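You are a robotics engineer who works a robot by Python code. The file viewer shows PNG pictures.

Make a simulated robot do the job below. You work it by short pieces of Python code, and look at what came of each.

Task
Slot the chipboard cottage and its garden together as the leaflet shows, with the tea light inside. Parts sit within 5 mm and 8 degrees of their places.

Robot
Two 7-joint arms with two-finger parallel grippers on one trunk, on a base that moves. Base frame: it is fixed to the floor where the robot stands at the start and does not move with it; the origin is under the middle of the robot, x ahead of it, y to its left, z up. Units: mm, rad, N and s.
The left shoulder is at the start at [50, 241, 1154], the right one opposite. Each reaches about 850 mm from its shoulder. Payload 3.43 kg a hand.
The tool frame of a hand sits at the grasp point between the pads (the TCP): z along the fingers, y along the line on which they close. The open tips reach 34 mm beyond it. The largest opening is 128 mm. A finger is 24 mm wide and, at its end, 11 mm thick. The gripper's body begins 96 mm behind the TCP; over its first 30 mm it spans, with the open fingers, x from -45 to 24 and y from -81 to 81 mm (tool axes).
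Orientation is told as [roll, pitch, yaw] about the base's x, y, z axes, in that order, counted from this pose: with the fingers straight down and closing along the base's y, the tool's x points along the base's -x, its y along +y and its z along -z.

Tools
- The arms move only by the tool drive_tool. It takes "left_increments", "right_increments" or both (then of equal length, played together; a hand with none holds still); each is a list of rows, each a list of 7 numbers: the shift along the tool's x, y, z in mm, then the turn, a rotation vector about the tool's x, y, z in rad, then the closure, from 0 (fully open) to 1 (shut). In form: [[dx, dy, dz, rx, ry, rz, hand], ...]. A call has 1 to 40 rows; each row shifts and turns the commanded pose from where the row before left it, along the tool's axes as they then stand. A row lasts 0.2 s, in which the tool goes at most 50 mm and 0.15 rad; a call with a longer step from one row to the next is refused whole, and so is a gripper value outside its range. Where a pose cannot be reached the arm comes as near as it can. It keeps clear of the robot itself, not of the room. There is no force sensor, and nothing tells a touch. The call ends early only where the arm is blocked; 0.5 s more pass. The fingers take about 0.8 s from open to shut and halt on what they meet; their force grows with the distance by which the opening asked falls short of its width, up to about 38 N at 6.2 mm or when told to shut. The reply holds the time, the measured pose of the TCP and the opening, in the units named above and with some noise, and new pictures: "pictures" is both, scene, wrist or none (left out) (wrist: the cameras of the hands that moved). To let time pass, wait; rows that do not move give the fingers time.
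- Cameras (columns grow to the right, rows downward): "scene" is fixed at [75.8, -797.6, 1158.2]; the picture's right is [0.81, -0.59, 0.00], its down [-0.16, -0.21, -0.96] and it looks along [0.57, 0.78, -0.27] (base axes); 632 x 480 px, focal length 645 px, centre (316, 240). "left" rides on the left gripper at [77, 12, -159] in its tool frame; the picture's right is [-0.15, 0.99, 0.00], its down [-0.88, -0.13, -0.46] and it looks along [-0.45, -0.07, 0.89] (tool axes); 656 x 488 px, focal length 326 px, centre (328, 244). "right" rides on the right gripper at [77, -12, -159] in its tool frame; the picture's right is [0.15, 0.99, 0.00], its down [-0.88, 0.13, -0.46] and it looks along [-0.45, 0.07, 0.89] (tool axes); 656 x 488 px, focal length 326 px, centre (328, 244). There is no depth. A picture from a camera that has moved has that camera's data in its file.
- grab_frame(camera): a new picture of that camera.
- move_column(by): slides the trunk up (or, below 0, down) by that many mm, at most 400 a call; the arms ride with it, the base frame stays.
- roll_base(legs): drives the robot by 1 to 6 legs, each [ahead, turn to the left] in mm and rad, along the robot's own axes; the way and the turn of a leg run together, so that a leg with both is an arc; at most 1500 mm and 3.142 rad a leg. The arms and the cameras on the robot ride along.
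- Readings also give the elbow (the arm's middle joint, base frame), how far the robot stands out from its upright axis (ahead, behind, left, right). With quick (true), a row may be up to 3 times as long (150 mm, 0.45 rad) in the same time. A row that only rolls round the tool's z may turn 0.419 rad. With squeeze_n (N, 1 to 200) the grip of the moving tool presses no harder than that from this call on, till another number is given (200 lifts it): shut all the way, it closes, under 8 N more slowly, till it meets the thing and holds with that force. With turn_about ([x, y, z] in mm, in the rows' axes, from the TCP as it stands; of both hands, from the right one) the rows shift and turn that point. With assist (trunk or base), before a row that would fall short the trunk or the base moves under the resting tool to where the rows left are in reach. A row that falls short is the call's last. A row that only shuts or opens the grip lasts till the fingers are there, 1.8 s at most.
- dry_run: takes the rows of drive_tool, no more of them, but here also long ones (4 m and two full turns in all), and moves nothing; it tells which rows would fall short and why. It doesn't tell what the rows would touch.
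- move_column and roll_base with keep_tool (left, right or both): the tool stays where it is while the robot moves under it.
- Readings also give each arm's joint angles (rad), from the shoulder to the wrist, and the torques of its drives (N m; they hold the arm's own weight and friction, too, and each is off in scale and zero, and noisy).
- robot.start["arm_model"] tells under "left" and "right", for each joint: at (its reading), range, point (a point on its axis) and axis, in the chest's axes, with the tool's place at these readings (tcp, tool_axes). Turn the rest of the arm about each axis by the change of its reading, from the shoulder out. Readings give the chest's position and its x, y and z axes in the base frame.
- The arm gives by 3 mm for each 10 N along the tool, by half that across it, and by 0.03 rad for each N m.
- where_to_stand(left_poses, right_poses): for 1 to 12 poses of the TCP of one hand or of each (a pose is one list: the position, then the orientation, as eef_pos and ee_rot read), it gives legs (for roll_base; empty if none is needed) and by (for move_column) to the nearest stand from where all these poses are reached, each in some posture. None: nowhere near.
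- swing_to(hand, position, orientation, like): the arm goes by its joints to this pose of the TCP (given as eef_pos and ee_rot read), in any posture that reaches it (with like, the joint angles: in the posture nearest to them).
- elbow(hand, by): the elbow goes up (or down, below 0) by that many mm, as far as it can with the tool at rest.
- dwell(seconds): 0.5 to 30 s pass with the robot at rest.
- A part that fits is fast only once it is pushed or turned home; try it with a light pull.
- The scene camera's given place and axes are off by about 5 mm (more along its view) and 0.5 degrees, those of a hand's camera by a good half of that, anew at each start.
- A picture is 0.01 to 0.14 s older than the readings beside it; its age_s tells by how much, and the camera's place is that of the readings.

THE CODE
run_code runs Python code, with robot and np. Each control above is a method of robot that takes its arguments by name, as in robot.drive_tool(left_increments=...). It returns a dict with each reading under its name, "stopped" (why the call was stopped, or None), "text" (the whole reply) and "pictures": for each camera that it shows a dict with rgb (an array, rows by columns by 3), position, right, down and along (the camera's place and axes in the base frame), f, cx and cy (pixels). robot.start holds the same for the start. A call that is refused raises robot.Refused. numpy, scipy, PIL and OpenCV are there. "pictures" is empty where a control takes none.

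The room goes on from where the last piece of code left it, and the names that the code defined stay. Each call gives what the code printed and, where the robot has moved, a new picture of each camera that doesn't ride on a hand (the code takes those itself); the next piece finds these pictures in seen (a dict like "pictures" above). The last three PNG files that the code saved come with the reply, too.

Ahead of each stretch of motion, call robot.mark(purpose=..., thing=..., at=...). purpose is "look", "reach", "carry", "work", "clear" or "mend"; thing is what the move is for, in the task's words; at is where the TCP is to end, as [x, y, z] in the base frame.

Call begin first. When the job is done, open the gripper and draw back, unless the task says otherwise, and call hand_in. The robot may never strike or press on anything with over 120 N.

Request:
begin()

```text
The code runs in /workdir/runs/start0.
t: 0.0
left_eef_pos: [304.1, 16.1, 1101.5]
left_ee_rot: [0.0, -0.002, 0.0]
left_opening: 128.0
left_joint angles: [1.962, 0.283, -1.33, 1.906, -1.096, 1.758, -1.428]
left_joint torques: [10.62, 0.64, 5.55, -2.21, -0.04, -0.14, -0.1]
left_elbow: [327.8, 307.7, 1273.8]
right_eef_pos: [354.3, -364.5, 1126.7]
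right_ee_rot: [-0.001, 0.0, -0.001]
right_opening: 128.3
right_joint angles: [-0.164, 2.086, 0.545, 1.895, -0.972, 1.705, -2.59]
right_joint torques: [6.75, 7.8, 4.98, -3.55, 0.0, -0.02, -0.04]
right_elbow: [90.4, -505.6, 1309.2]
trunk travel left (down, up): [-325.0, 76.0]
robot x, y, heading: [0.6, 0.6, -0.001]
stands out: [401.0, 280.0, 366.0, 579.0]
chest position: [-0.4, -0.1, 1154.1]
chest axes: [[1.0, 0.0, 0.0], [0.0, 1.0, 0.0], [0.0, 0.0, 1.0]]
at 0 s; pictures: scene
```

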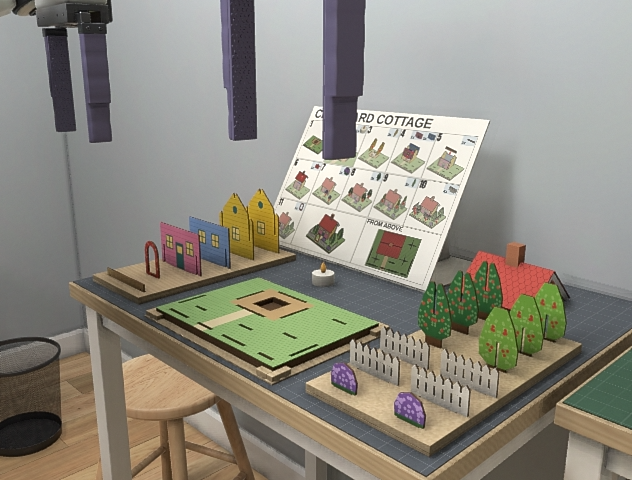

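```python
from PIL import Image
import numpy as np, json
print(robot.start.keys())
print(robot.start['arm_model'])
sc=robot.start['pictures']['scene']
print({k:v for k,v in sc.items() if k!='rgb'})
def save(p,name,scale=1,box=None):
    im=Image.fromarray(p['rgb'] if isinstance(p,dict) else p)
    if box: im=im.crop(box)
    if scale!=1: im=im.resize((int(im.width*scale),int(im.height*scale)),Image.LANCZOS)
    im.save(name)
save(sc,'s0.png',2.5)
L=robot.grab_frame(camera='left'); R=robot.grab_frame(camera='right')
print(L['text'])
L0=L['pictures']['left'];R0=R['pictures']['right']
save(L0,'l0.png',2);save(R0,'r0.png',2)
```

```text
dict_keys(['stopped', 'text', 't', 'left_eef_pos', 'left_ee_rot', 'left_opening', 'left_joint angles', 'left_joint torques', 'left_elbow', 'right_eef_pos', 'right_ee_rot', 'right_opening', 'right_joint angles', 'right_joint torques', 'right_elbow', 'trunk travel left (down, up)', 'robot x, y, heading', 'stands out', 'chest position', 'chest axes', 'pictures', 'arm_model'])
{'left': {'at': [1.96105, 0.28327, -1.32994, 1.90607, -1.09554, 1.75702, -1.4275], 'range': [[-1.15192, 2.96706], [-0.40143, 2.56563], [-2.56563, 2.56563], [0.03491, 2.51327], [-2.86234, 2.86234], [-2.00713, 2.00713], [-3.00197, 3.00197]], 'point': [[50.0, 176.8, 0.0], [50.0, 241.2, 0.0], [132.6, 267.1, 34.0], [328.5, 309.1, 119.7], [332.8, 214.9, 146.6], [304.1, 16.5, 184.4], [304.2, 16.5, 129.4]], 'axis': [[0.0, -1.0, 0.0], [-0.3804, 0.0, 0.9248], [-0.888, -0.2795, -0.3653], [0.4311, -0.229, -0.8728], [0.1408, 0.9725, -0.1856], [0.9897, -0.1429, 0.002], [-0.0019, 0.0007, 1.0]], 'slides': [False, False, False, False, False, False, False], 'tcp': [304.5, 16.4, -51.6], 'tool_axes': [[-1.0, 0.0001, -0.0019], [0.0001, 1.0, -0.0007], [0.0019, -0.0007, -1.0]]}, 'right': {'at':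 [-0.16336, 2.08602, 0.54402, 1.8949, -0.9725, 1.70536, -2.58955], 'range': [[-1.15192, 2.96706], [-0.40143, 2.56563], [-2.56563, 2.56563], [0.03491, 2.51327], [-2.86234, 2.86234], [-2.00713, 2.00713], [-3.00197, 3.00197]], 'point': [[50.0, -176.7, 0.0], [50.0, -241.1, 0.0], [57.5, -322.1, 45.2], [93.2, -505.8, 156.8], [181.6, -470.9, 180.9], [353.8, -365.0, 208.3], [353.8, -365.0, 153.3]], 'axis': [[0.0, -1.0, 0.0], [-0.9867, 0.0, 0.1627], [0.0802, -0.8702, 0.4862], [-0.3896, 0.4216, 0.8188], [0.8442, 0.5189, 0.1344], [-0.5237, 0.8519, 0.0001], [0.0002, 0.0003, -1.0]], 'slides': [False, False, False, False, False, False, False], 'tcp': [353.9, -364.9, -27.7], 'tool_axes': [[-1.0, 0.001, -0.0002], [0.001, 1.0, 0.0003], [0.0002, 0.0003, -1.0]]}}
{'position': array([  75.8, -797.6, 1158.2]), 'right': array([ 0.8098, -0.5867,  0.    ]), 'down': array([-0.1555, -0.2146, -0.9642]), 'along': array([ 0.5657,  0.7808, -0.265 ]), 'f': 644.9, 'cx': 316.0, 'cy': 240.0, 'age_s': 0.106}
taken
at 0 s; pictures: s0.png, l0.png, r0.png
```

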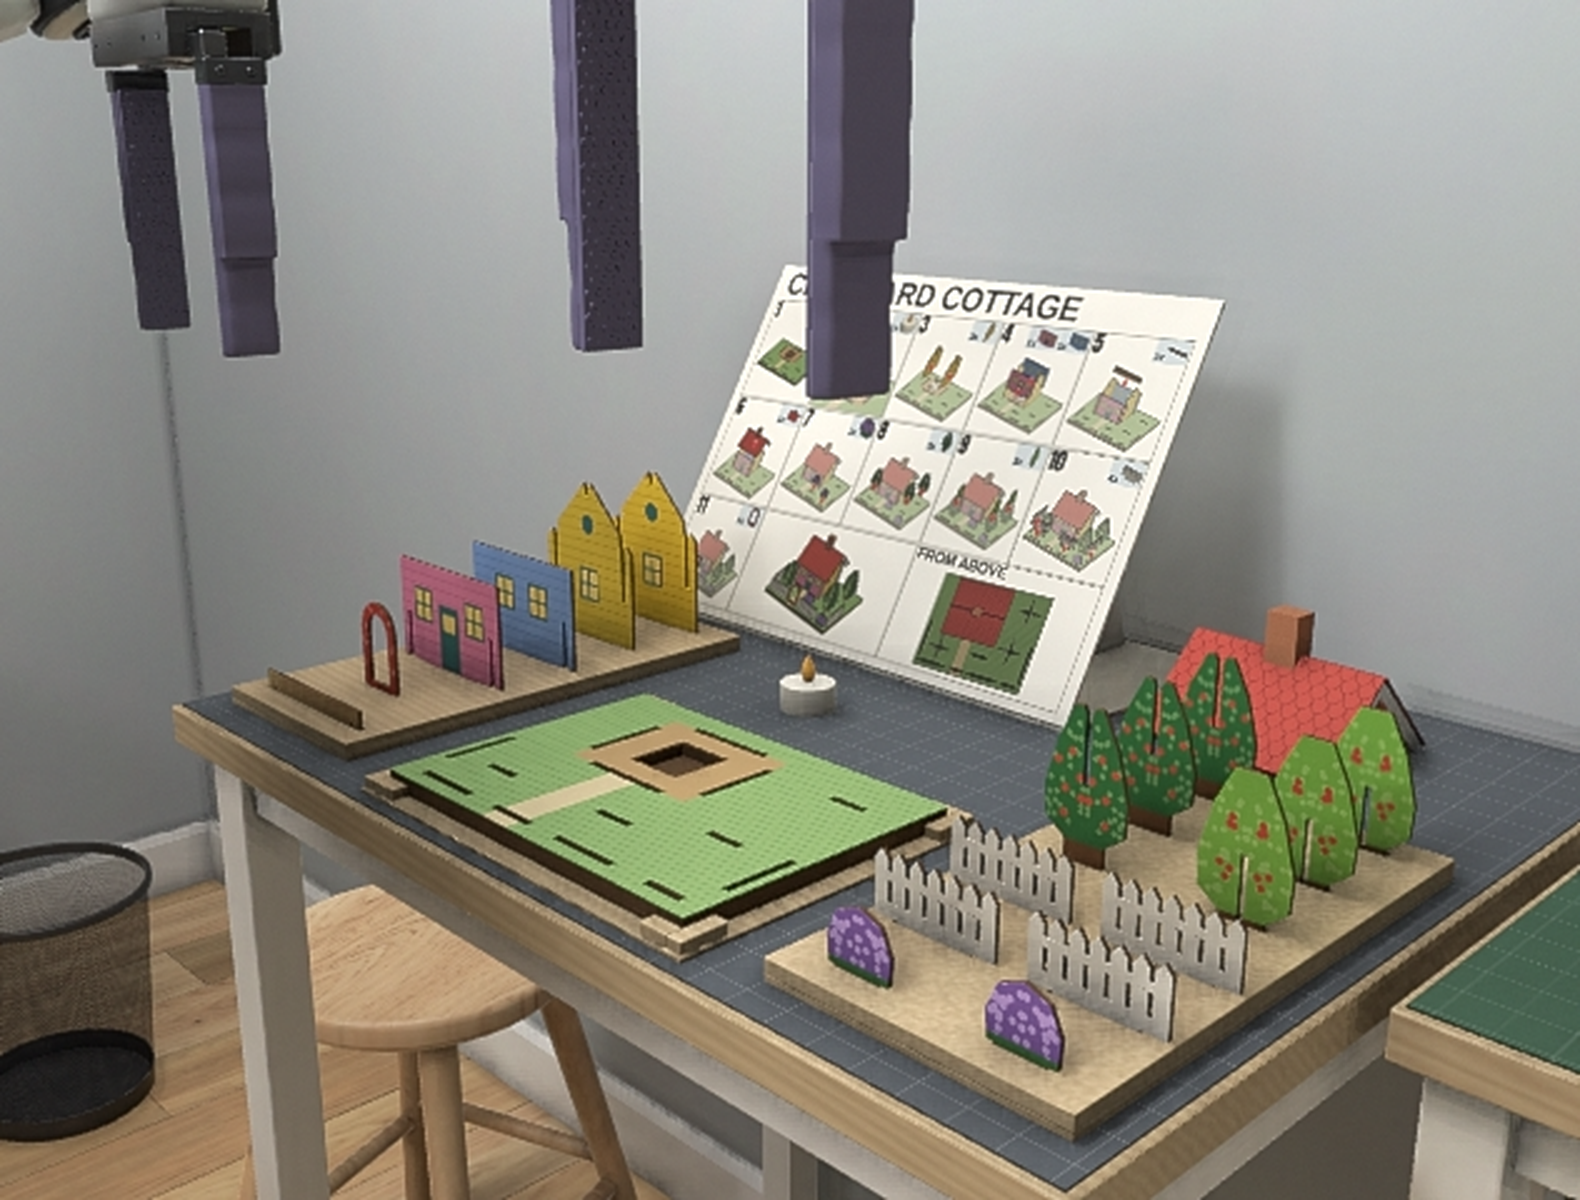

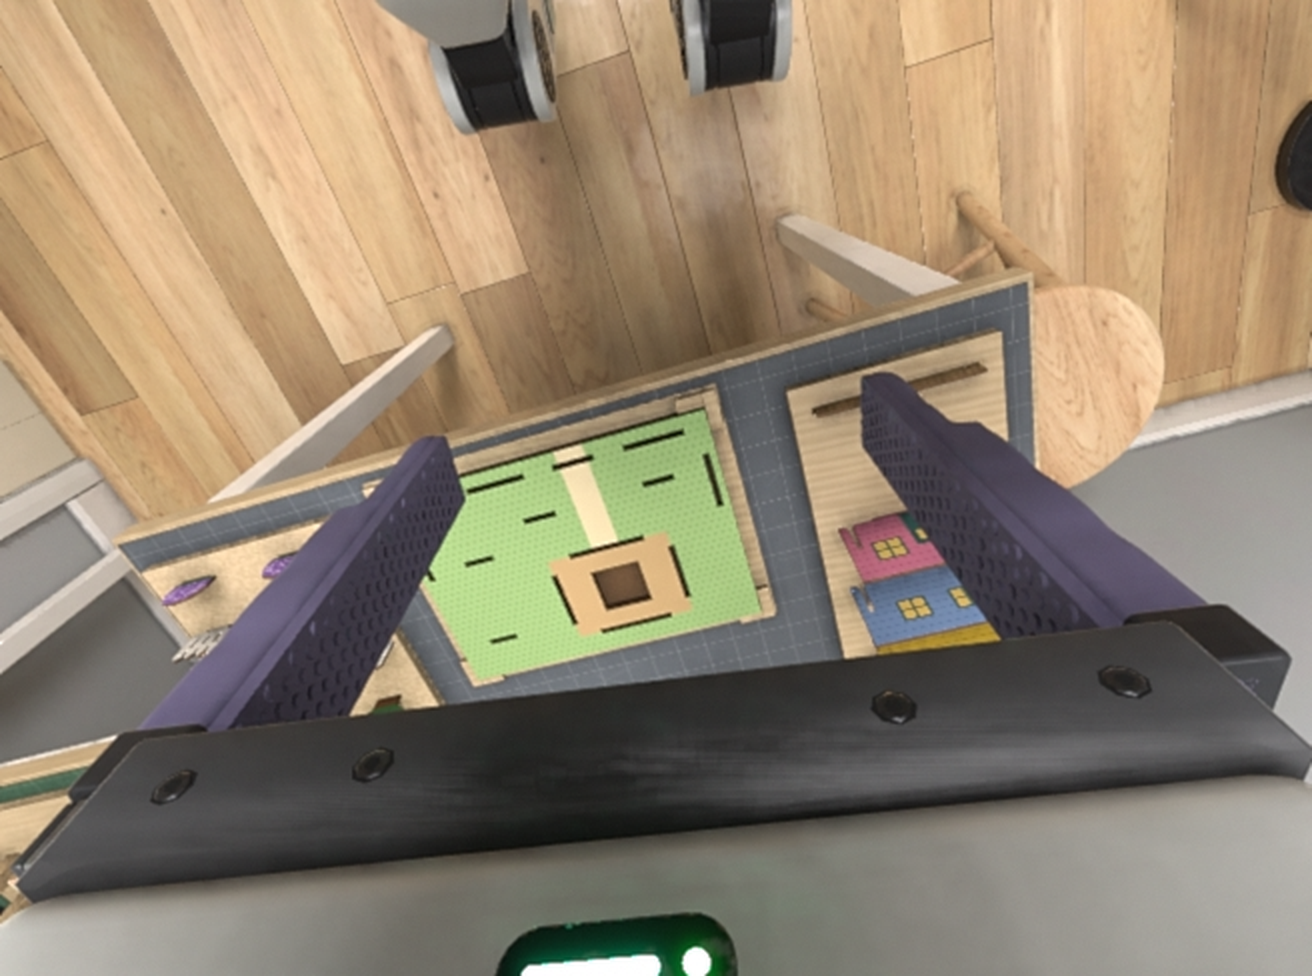

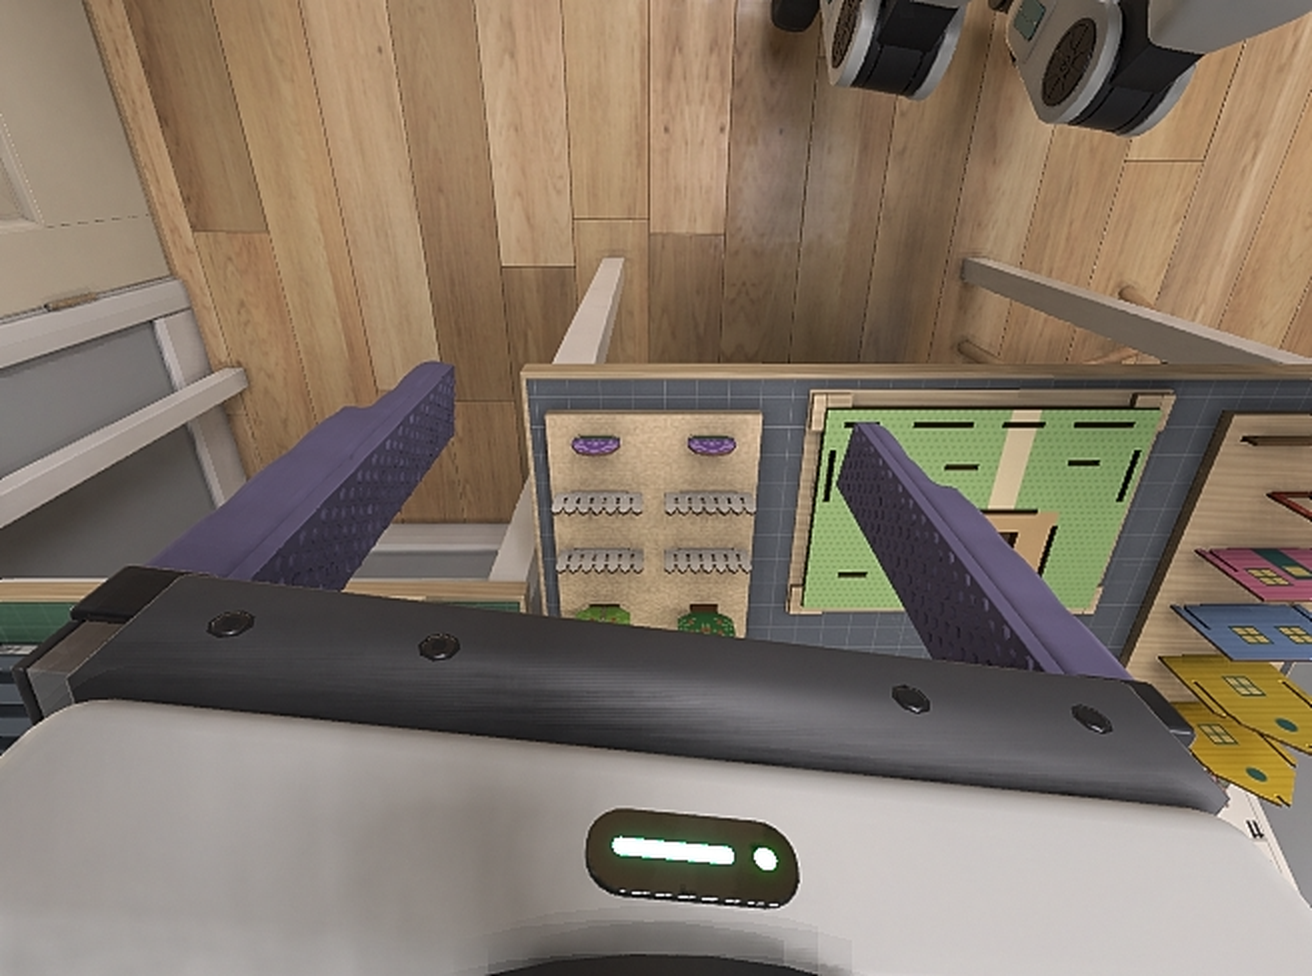

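```python
from scipy.spatial.transform import Rotation as Rot
def ray(p,u,v):
    d=np.array(p['along'])+np.array(p['right'])*(u-p['cx'])/p['f']+np.array(p['down'])*(v-p['cy'])/p['f']
    return np.array(p['position'],float),d/np.linalg.norm(d)
def onz(p,u,v,z):
    o,d=ray(p,u,v); return o+d*(z-o[2])/d[2]
def onplane(p,u,v,P,n):
    o,d=ray(p,u,v); n=np.array(n,float); return o+d*((np.array(P)-o)@n)/(d@n)
def proj(p,X):
    X=np.array(X,float); q=X-np.array(p['position'])
    z=q@np.array(p['along'])
    return np.stack([p['cx']+p['f']*(q@np.array(p['right']))/z,p['cy']+p['f']*(q@np.array(p['down']))/z],-1)
def tri(obs):
    A=np.zeros((3,3));b=np.zeros(3)
    for p,u,v in obs:
        o,d=ray(p,u,v);M=np.eye(3)-np.outer(d,d);A+=M;b+=M@o
    X=np.linalg.solve(A,b)
    return X,[np.round(proj(p,X)-[u,v],1) for p,u,v in obs]
np.set_printoptions(precision=1,suppress=True,linewidth=150)
S0=sc
for n,p in (('L',L0),('R',R0)): print(n,{k:(np.round(v,4).tolist() if k!='rgb' else 0) for k,v in p.items()})
# plate corners
print(tri([(S0,391/2.5,773/2.5),(L0,705/2,408/2),(R0,1162/2,409/2)]))
print(tri([(S0,651/2.5,694/2.5),(L0,759/2,615/2),(R0,1095/2,607/2)]))
print(tri([(S0,946/2.5,811/2.5),(L0,477/2,681/2),(R0,803/2,607/2)]))
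print(tri([(S0,683/2.5,917/2.5),(R0,826/2,409/2)]))
# table corner
print(tri([(S0,1075/2.5,1117/2.5),(L0,118/2,542/2),(R0,523/2,378/2)]))
print(tri([(S0,174/2.5,707/2.5),(L0,1032/2,278/2)]))
save(S0,'a.png',6,(260,90,500,300))
```

```text
L {'position': [227.5, 27.2, 1262.9], 'right': [0.1477, 0.989, 0.0005], 'down': [0.8797, -0.1316, 0.4569], 'along': [0.452, -0.0669, -0.8895], 'f': 326.5, 'cx': 328.0, 'cy': 244.0, 'age_s': 0.104, 'rgb': 0}
R {'position': [276.2, -378.0, 1284.5], 'right': [-0.1456, 0.9894, 0.0014], 'down': [0.8804, 0.129, 0.4563], 'along': [0.4513, 0.0677, -0.8898], 'f': 326.5, 'cx': 328.0, 'cy': 244.0, 'age_s': 0.082, 'rgb': 0}
(array([395.3,  35.5, 814.9]), [array([-1.3,  2.5]), array([-1.9, -0.1]), array([2.6, 2.8])])
(array([580.9,  60.8, 820.4]), [array([-2.7,  1.2]), array([-1. , -1.7]), array([-0.5,  4.2])])
(array([ 616.6, -194.3,  818.7]), [array([0.1, 0.3]), array([-0.7, -2.6]), array([0.5, 2.8])])
(array([ 426.7, -228.1,  825.5]), [array([-1.3,  0.2]), array([-0.6,  0.8])])
(array([ 442.6, -448.7,  821.5]), [array([-9.4, 11.6]), array([-5.8,  4.4]), array([2.3, 5. ])])
(array([340.2, 268.4, 804.2]), [array([-0.2,  0. ]), array([-0. ,  0.2])])
at 0 s; pictures: a.png
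```

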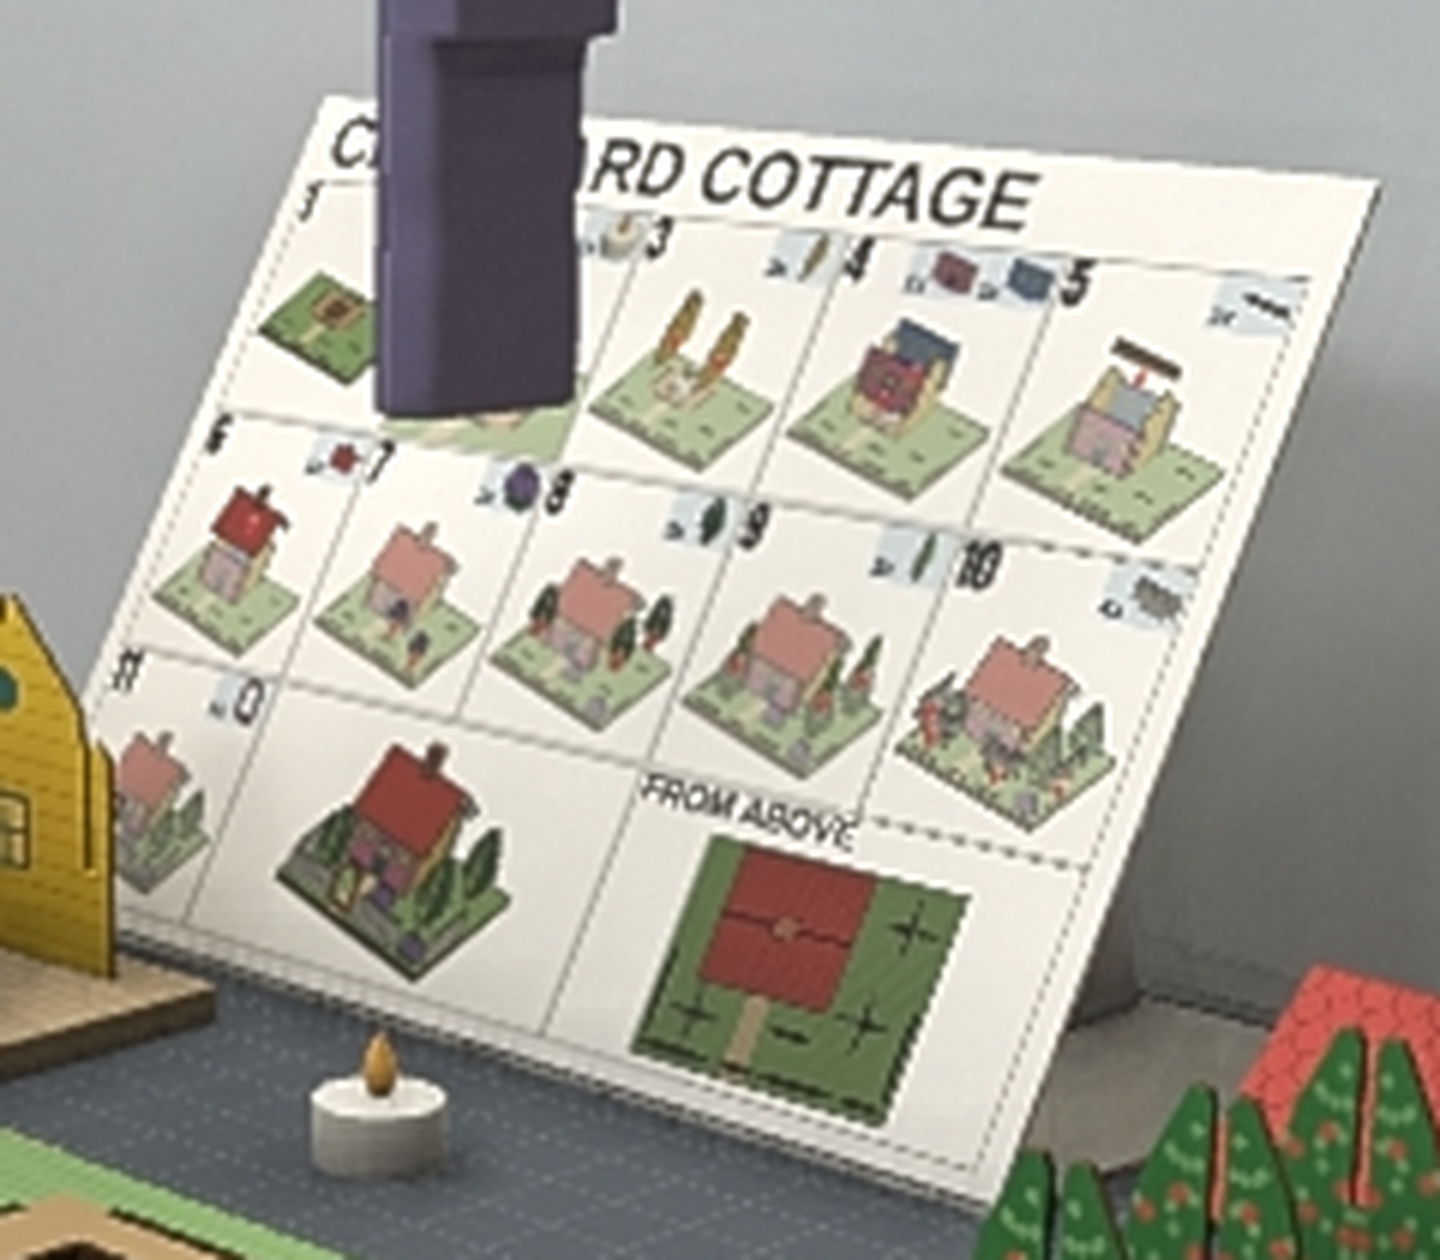

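```python
import cv2
def avg(cam,n=6):
    ims=[];ps=[]
    for i in range(n):
        r=robot.grab_frame(camera=cam); p=r['pictures'][cam]; ims.append(p['rgb'].astype(np.float32)); ps.append(p)
    q=dict(ps[0]); q['rgb']=np.clip(np.mean(ims,0)+.5,0,255).astype(np.uint8); q['rgbf']=np.mean(ims,0)
    for k in('position','right','down','along'):
        q[k]=np.mean([p[k] for p in ps],0); q[k+'_sd']=np.std([p[k] for p in ps],0)
    q['noise']=np.std(ims,0).mean(); q['last']=r
    return q
Sa=avg('scene',8);La=avg('left',8);Ra=avg('right',8)
np.set_printoptions(precision=4)
for q in (Sa,La,Ra): print(q['position'],q['position_sd'],q['along'],q['along_sd'],q['noise'])
print(Ra['last'].keys(),Ra['last']['text'])
np.set_printoptions(precision=1)
save(Sa,'a.png',6,(80,160,320,330)); save(Sa,'b.png',5,(300,230,600,460)); save(Sa,'c.png',6,(140,250,400,400))
```

```text
[  75.8 -797.6 1158.2] [0. 0. 0.] [ 0.5657  0.7808 -0.265 ] [0. 0. 0.] 0.8053645
[ 227.5   27.2 1262.9] [0. 0. 0.] [ 0.452  -0.0669 -0.8895] [0. 0. 0.] 4.470003
[ 276.2 -378.  1284.5] [0. 0. 0.] [ 0.4513  0.0677 -0.8898] [0. 0. 0.] 3.020269
dict_keys(['stopped', 'text', 'taken', 'pictures']) taken
at 0 s; pictures: a.png, b.png, c.png
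```

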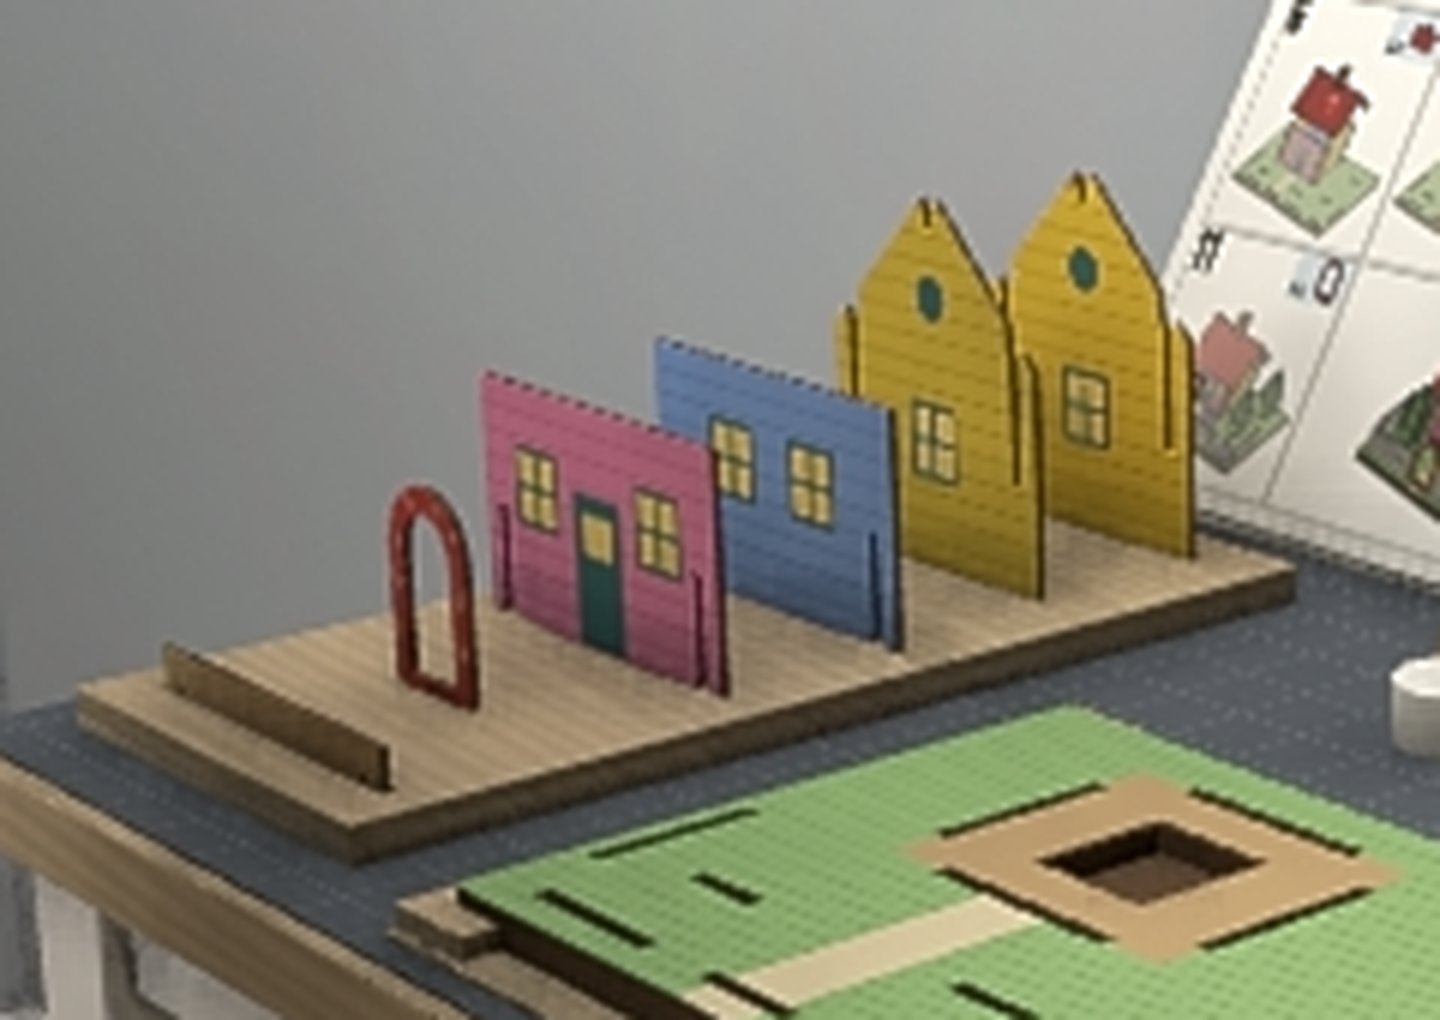

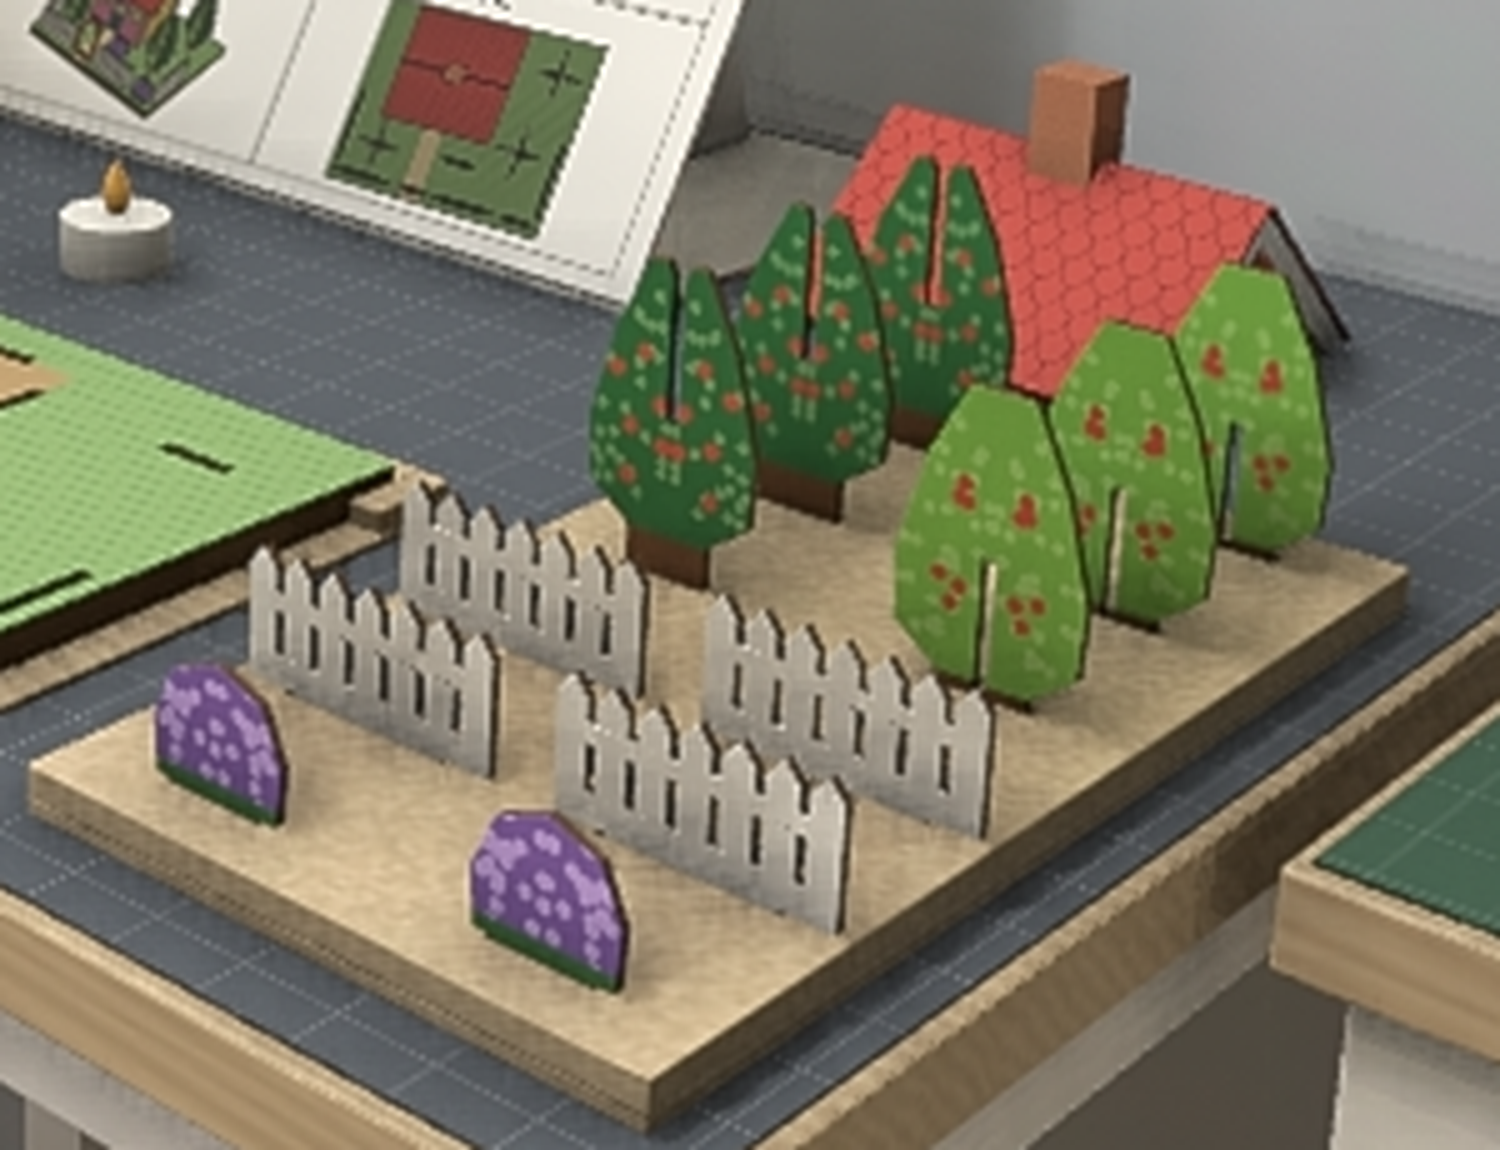

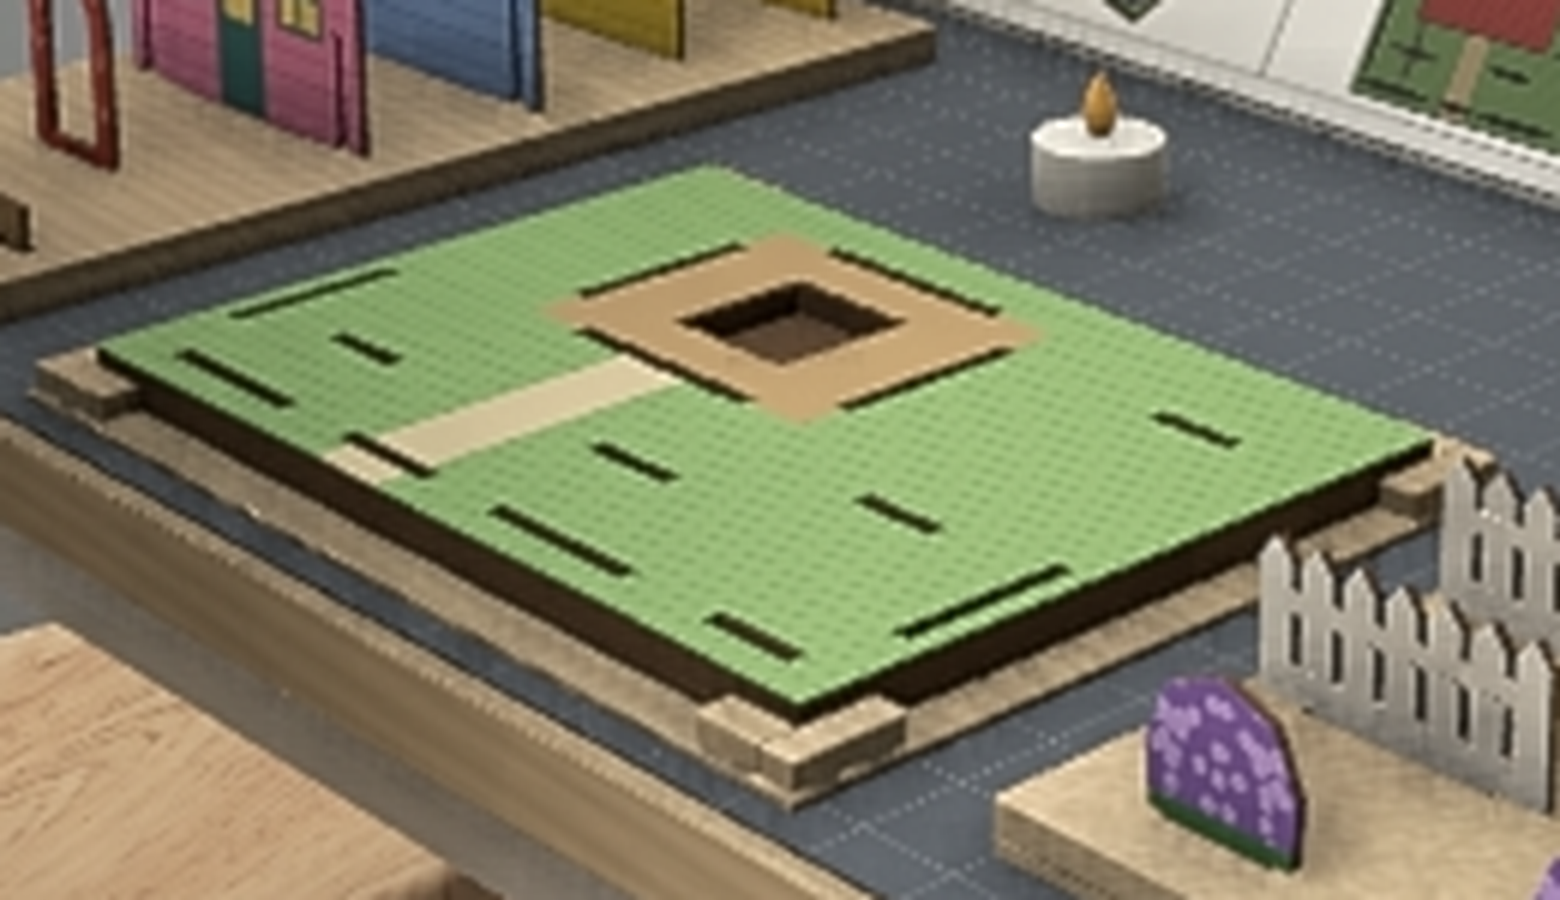

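```python
def Rz(a): c,s=np.cos(a),np.sin(a); return np.array([[c,-s,0],[s,c,0],[0,0,1.]])
class Fr:
    def __init__(s,o,a): s.o=np.array(o,float); s.a=a
    def w(s,P): return np.array(P,float)@Rz(s.a).T+s.o
    def l(s,P): return (np.array(P,float)-s.o)@Rz(s.a)
T=Fr([505,-80,0],np.radians(7.7))
def rect(p,z,xr,yr,k=4,fr=None,grid=20,raw=False):
    # top view: up = +x(local), left = +y(local)
    fr=fr or T
    xs=np.arange(xr[1],xr[0],-1/k)-.5/k; ys=np.arange(yr[1],yr[0],-1/k)-.5/k
    X,Y=np.meshgrid(xs,ys,indexing='ij')
    uv=proj(p,fr.w(np.stack([X,Y,np.full_like(X,z)],-1))).astype(np.float32)
    im=cv2.remap(p['rgb'],uv[...,0]-.5,uv[...,1]-.5,cv2.INTER_CUBIC)
    if raw: return im
    im=im.copy()
    if grid:
        for x in np.arange(np.ceil(xr[0]/grid)*grid,xr[1],grid):
            r=int(round((xr[1]-x)*k)); cv2.line(im,(0,r),(8,r),(255,0,0),1); cv2.putText(im,'%d'%x,(10,r+4),0,.4,(255,0,0),1)
            for y in np.arange(np.ceil(yr[0]/grid)*grid,yr[1],grid):
                c=int(round((yr[1]-y)*k)); cv2.drawMarker(im,(c,r),(255,0,0),cv2.MARKER_CROSS,5,1)
        for y in np.arange(np.ceil(yr[0]/grid)*grid,yr[1],grid):
            c=int(round((yr[1]-y)*k)); cv2.putText(im,'%d'%y,(c-10,14),0,.4,(255,0,0),1)
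    return im
for n,p in (('a',Sa),('b',La),('c',Ra)):
    Image.fromarray(rect(p,820,(-120,120),(-160,160),4)).save(n+'.png')
```

```text
at 0 s; pictures: a.png, b.png, c.png
```

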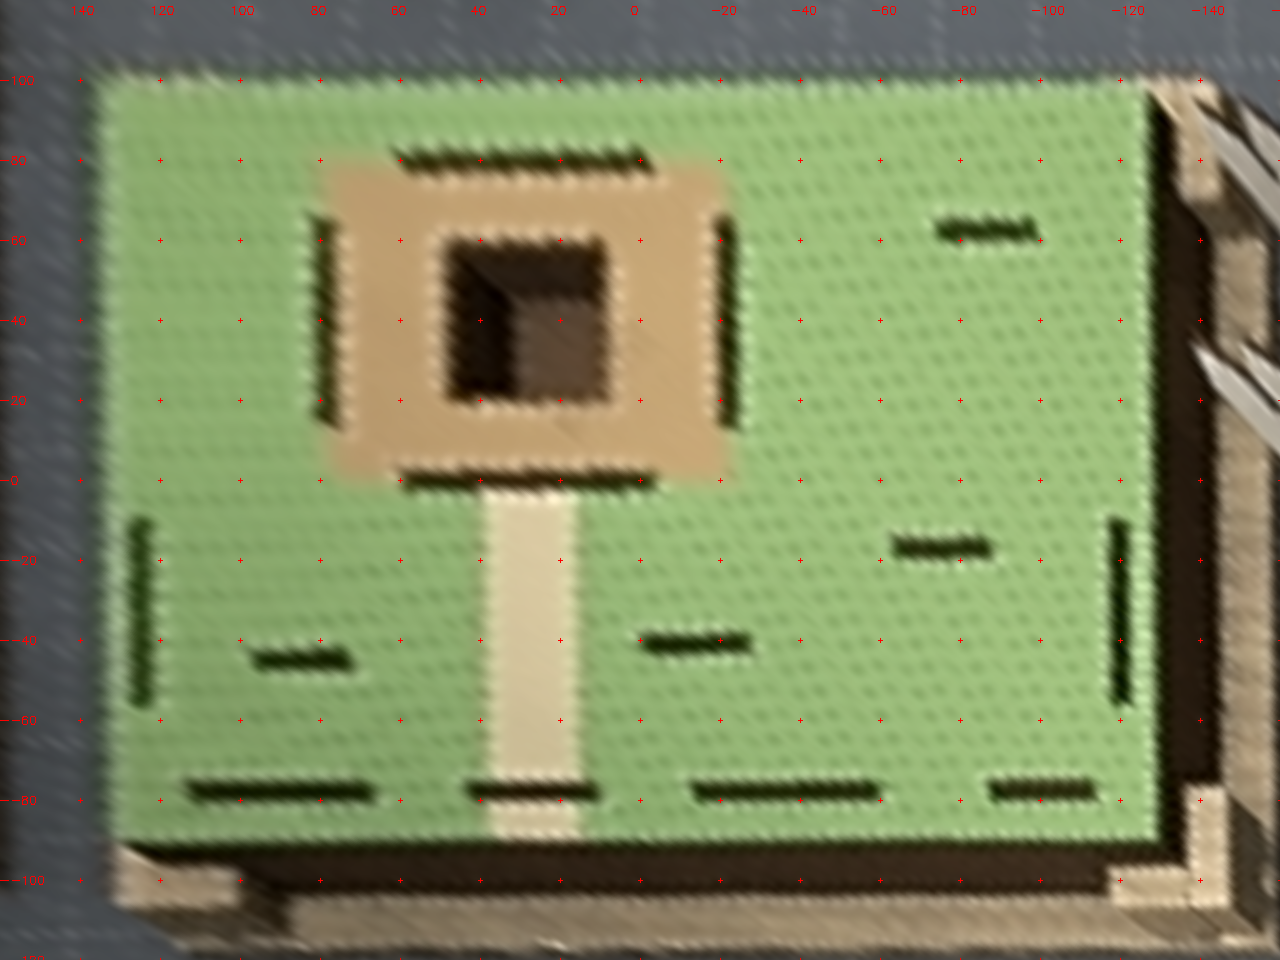

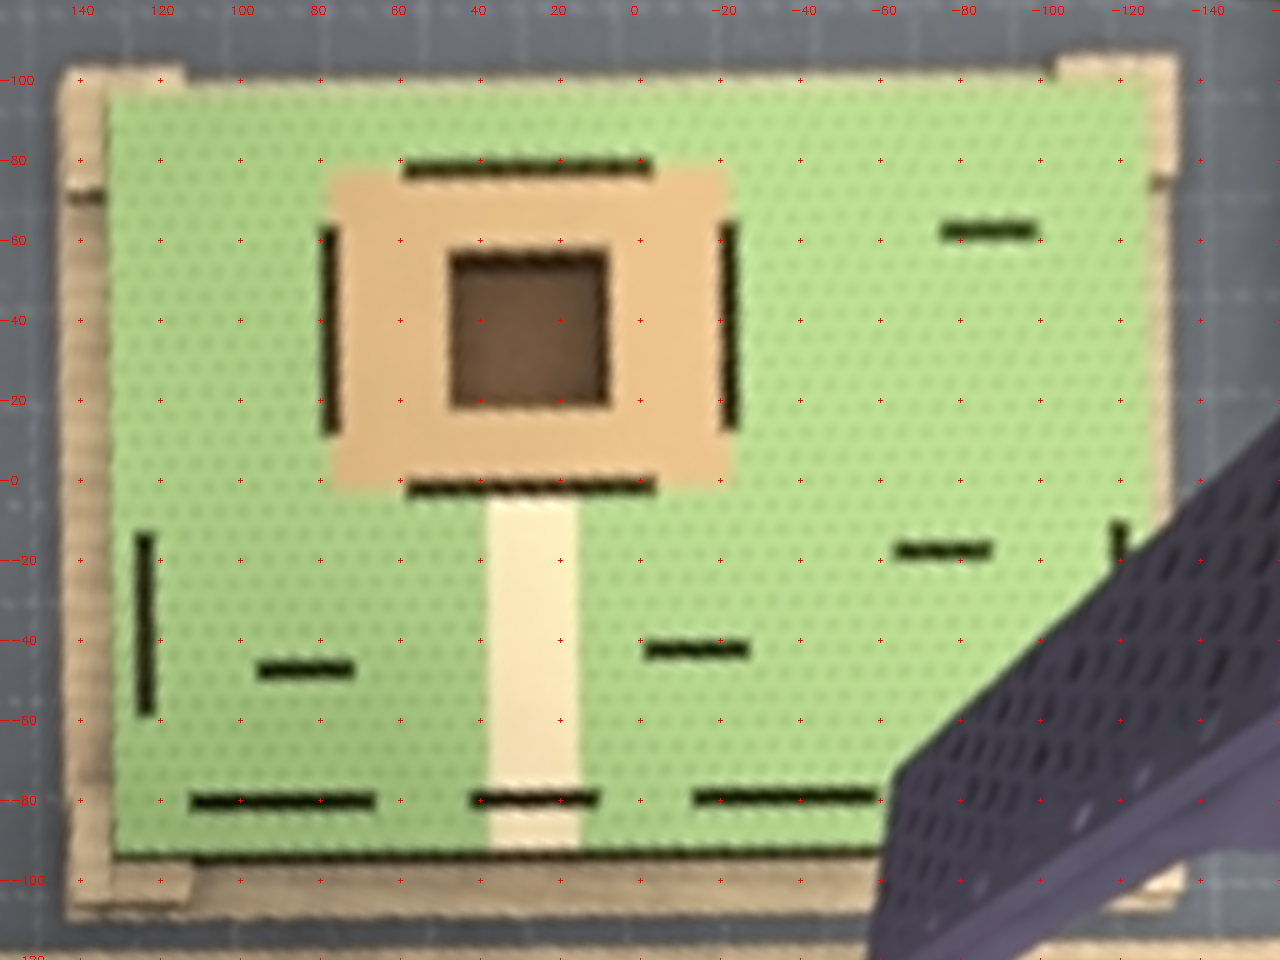

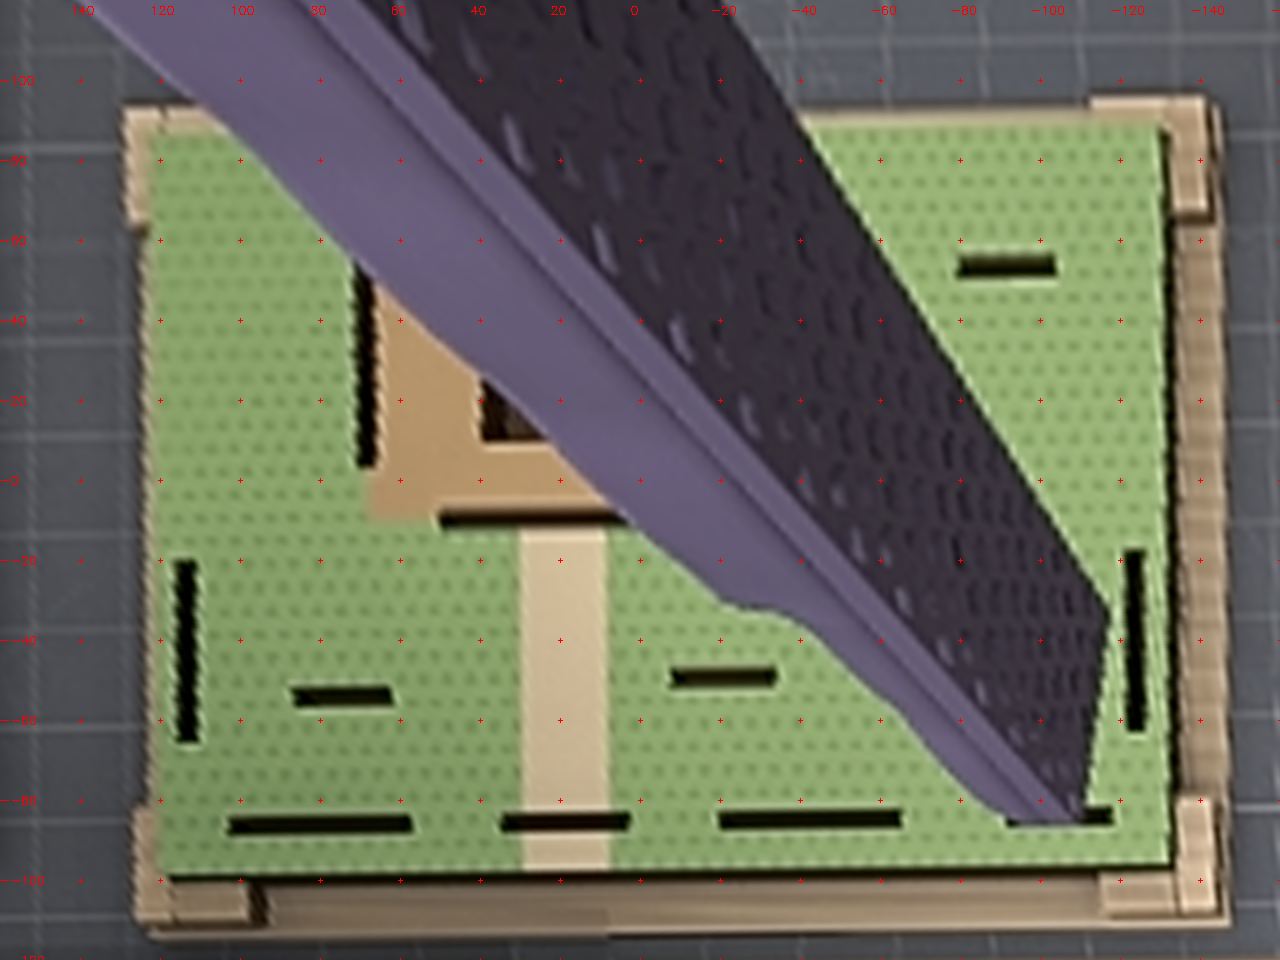

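```python
R00=np.diag([-1.,1,-1])
def Rtool(rpy): return Rot.from_euler('xyz',rpy).as_matrix()@R00
st=robot.start
def camrel(p,pos,rpy):
    R=Rtool(rpy); return R.T@(np.array(p['position'])-pos), R.T@np.stack([p['right'],p['down'],p['along']],1)
np.set_printoptions(precision=4)
for h,p in (('left',La),('right',Ra)):
    print(camrel(p,np.array(st[h+'_eef_pos']),st[h+'_ee_rot']))
np.set_printoptions(precision=1)
def zoom(p,box,k,pts=None,lines=None,step=10,gain=1):
    x0,y0,x1,y1=[int(v) for v in box]
    im=np.array(Image.fromarray(p['rgb']).crop((x0,y0,x1,y1)).resize(((x1-x0)*k,(y1-y0)*k),Image.BICUBIC))
    if gain!=1: im=(255*(im/255.)**(1/gain)).astype(np.uint8)
    im=im.copy()
    if step:
        for u in range(-(-x0//step)*step,x1,step):
            cv2.line(im,((u-x0)*k,0),((u-x0)*k,7),(255,255,0),1); cv2.putText(im,str(u),((u-x0)*k-12,20),0,.4,(255,255,0),1)
        for v in range(-(-y0//step)*step,y1,step):
            cv2.line(im,(0,(v-y0)*k),(7,(v-y0)*k),(255,255,0),1); cv2.putText(im,str(v),(9,(v-y0)*k+4),0,.4,(255,255,0),1)
    cols=[(255,0,0),(0,255,255),(255,0,255),(0,255,0),(255,160,0)]
    if pts is not None:
        for u,v in np.reshape(pts,(-1,2)): cv2.circle(im,(int(((u-x0)*k-.5)*16),int(((v-y0)*k-.5)*16)),40,(255,0,0),1,cv2.LINE_AA,4)
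    if lines is not None:
        for i,l in enumerate(lines):
            l=np.array(l); q=(((l-[x0,y0])*k-.5)*16).astype(np.int32); cv2.polylines(im,[q],False,cols[i%5] if len(lines)<6 else cols[0],1,cv2.LINE_AA,4)
    return im
def sv(im,name): Image.fromarray(im).save(name)
def fingl(op,sgn):
    y=sgn*op/2
    return np.array([[12,y,0],[12,y,34],[-12,y,34],[-12,y,0],[-12,y,34],[12,y,34],[12,y+sgn*11,34],[12,y+sgn*11,0]])
for nm,h,p in (('a','left',La),('b','right',Ra)):
    R=Rtool(st[h+'_ee_rot']);P=np.array(st[h+'_eef_pos'])
    ls=[proj(p,fingl(128,s)@R.T+P) for s in(-1,1)]
    sv(np.hstack([zoom(p,(160,170,250,290),8,lines=ls,gain=1.5),zoom(p,(405,170,495,290),8,lines=ls,gain=1.5)]),nm+'.png')
```

```text
(array([  76.277 ,   11.1   , -161.5529]), array([[-0.1477, -0.8806, -0.4502],
       [ 0.989 , -0.1316, -0.0669],
       [-0.0002, -0.4551,  0.8904]]))
(array([  78.0865,  -13.7359, -157.7863]), array([[ 0.1466, -0.8803, -0.4512],
       [ 0.9893,  0.1294,  0.069 ],
       [-0.0024, -0.4564,  0.8897]]))
at 0 s; pictures: a.png, b.png
```

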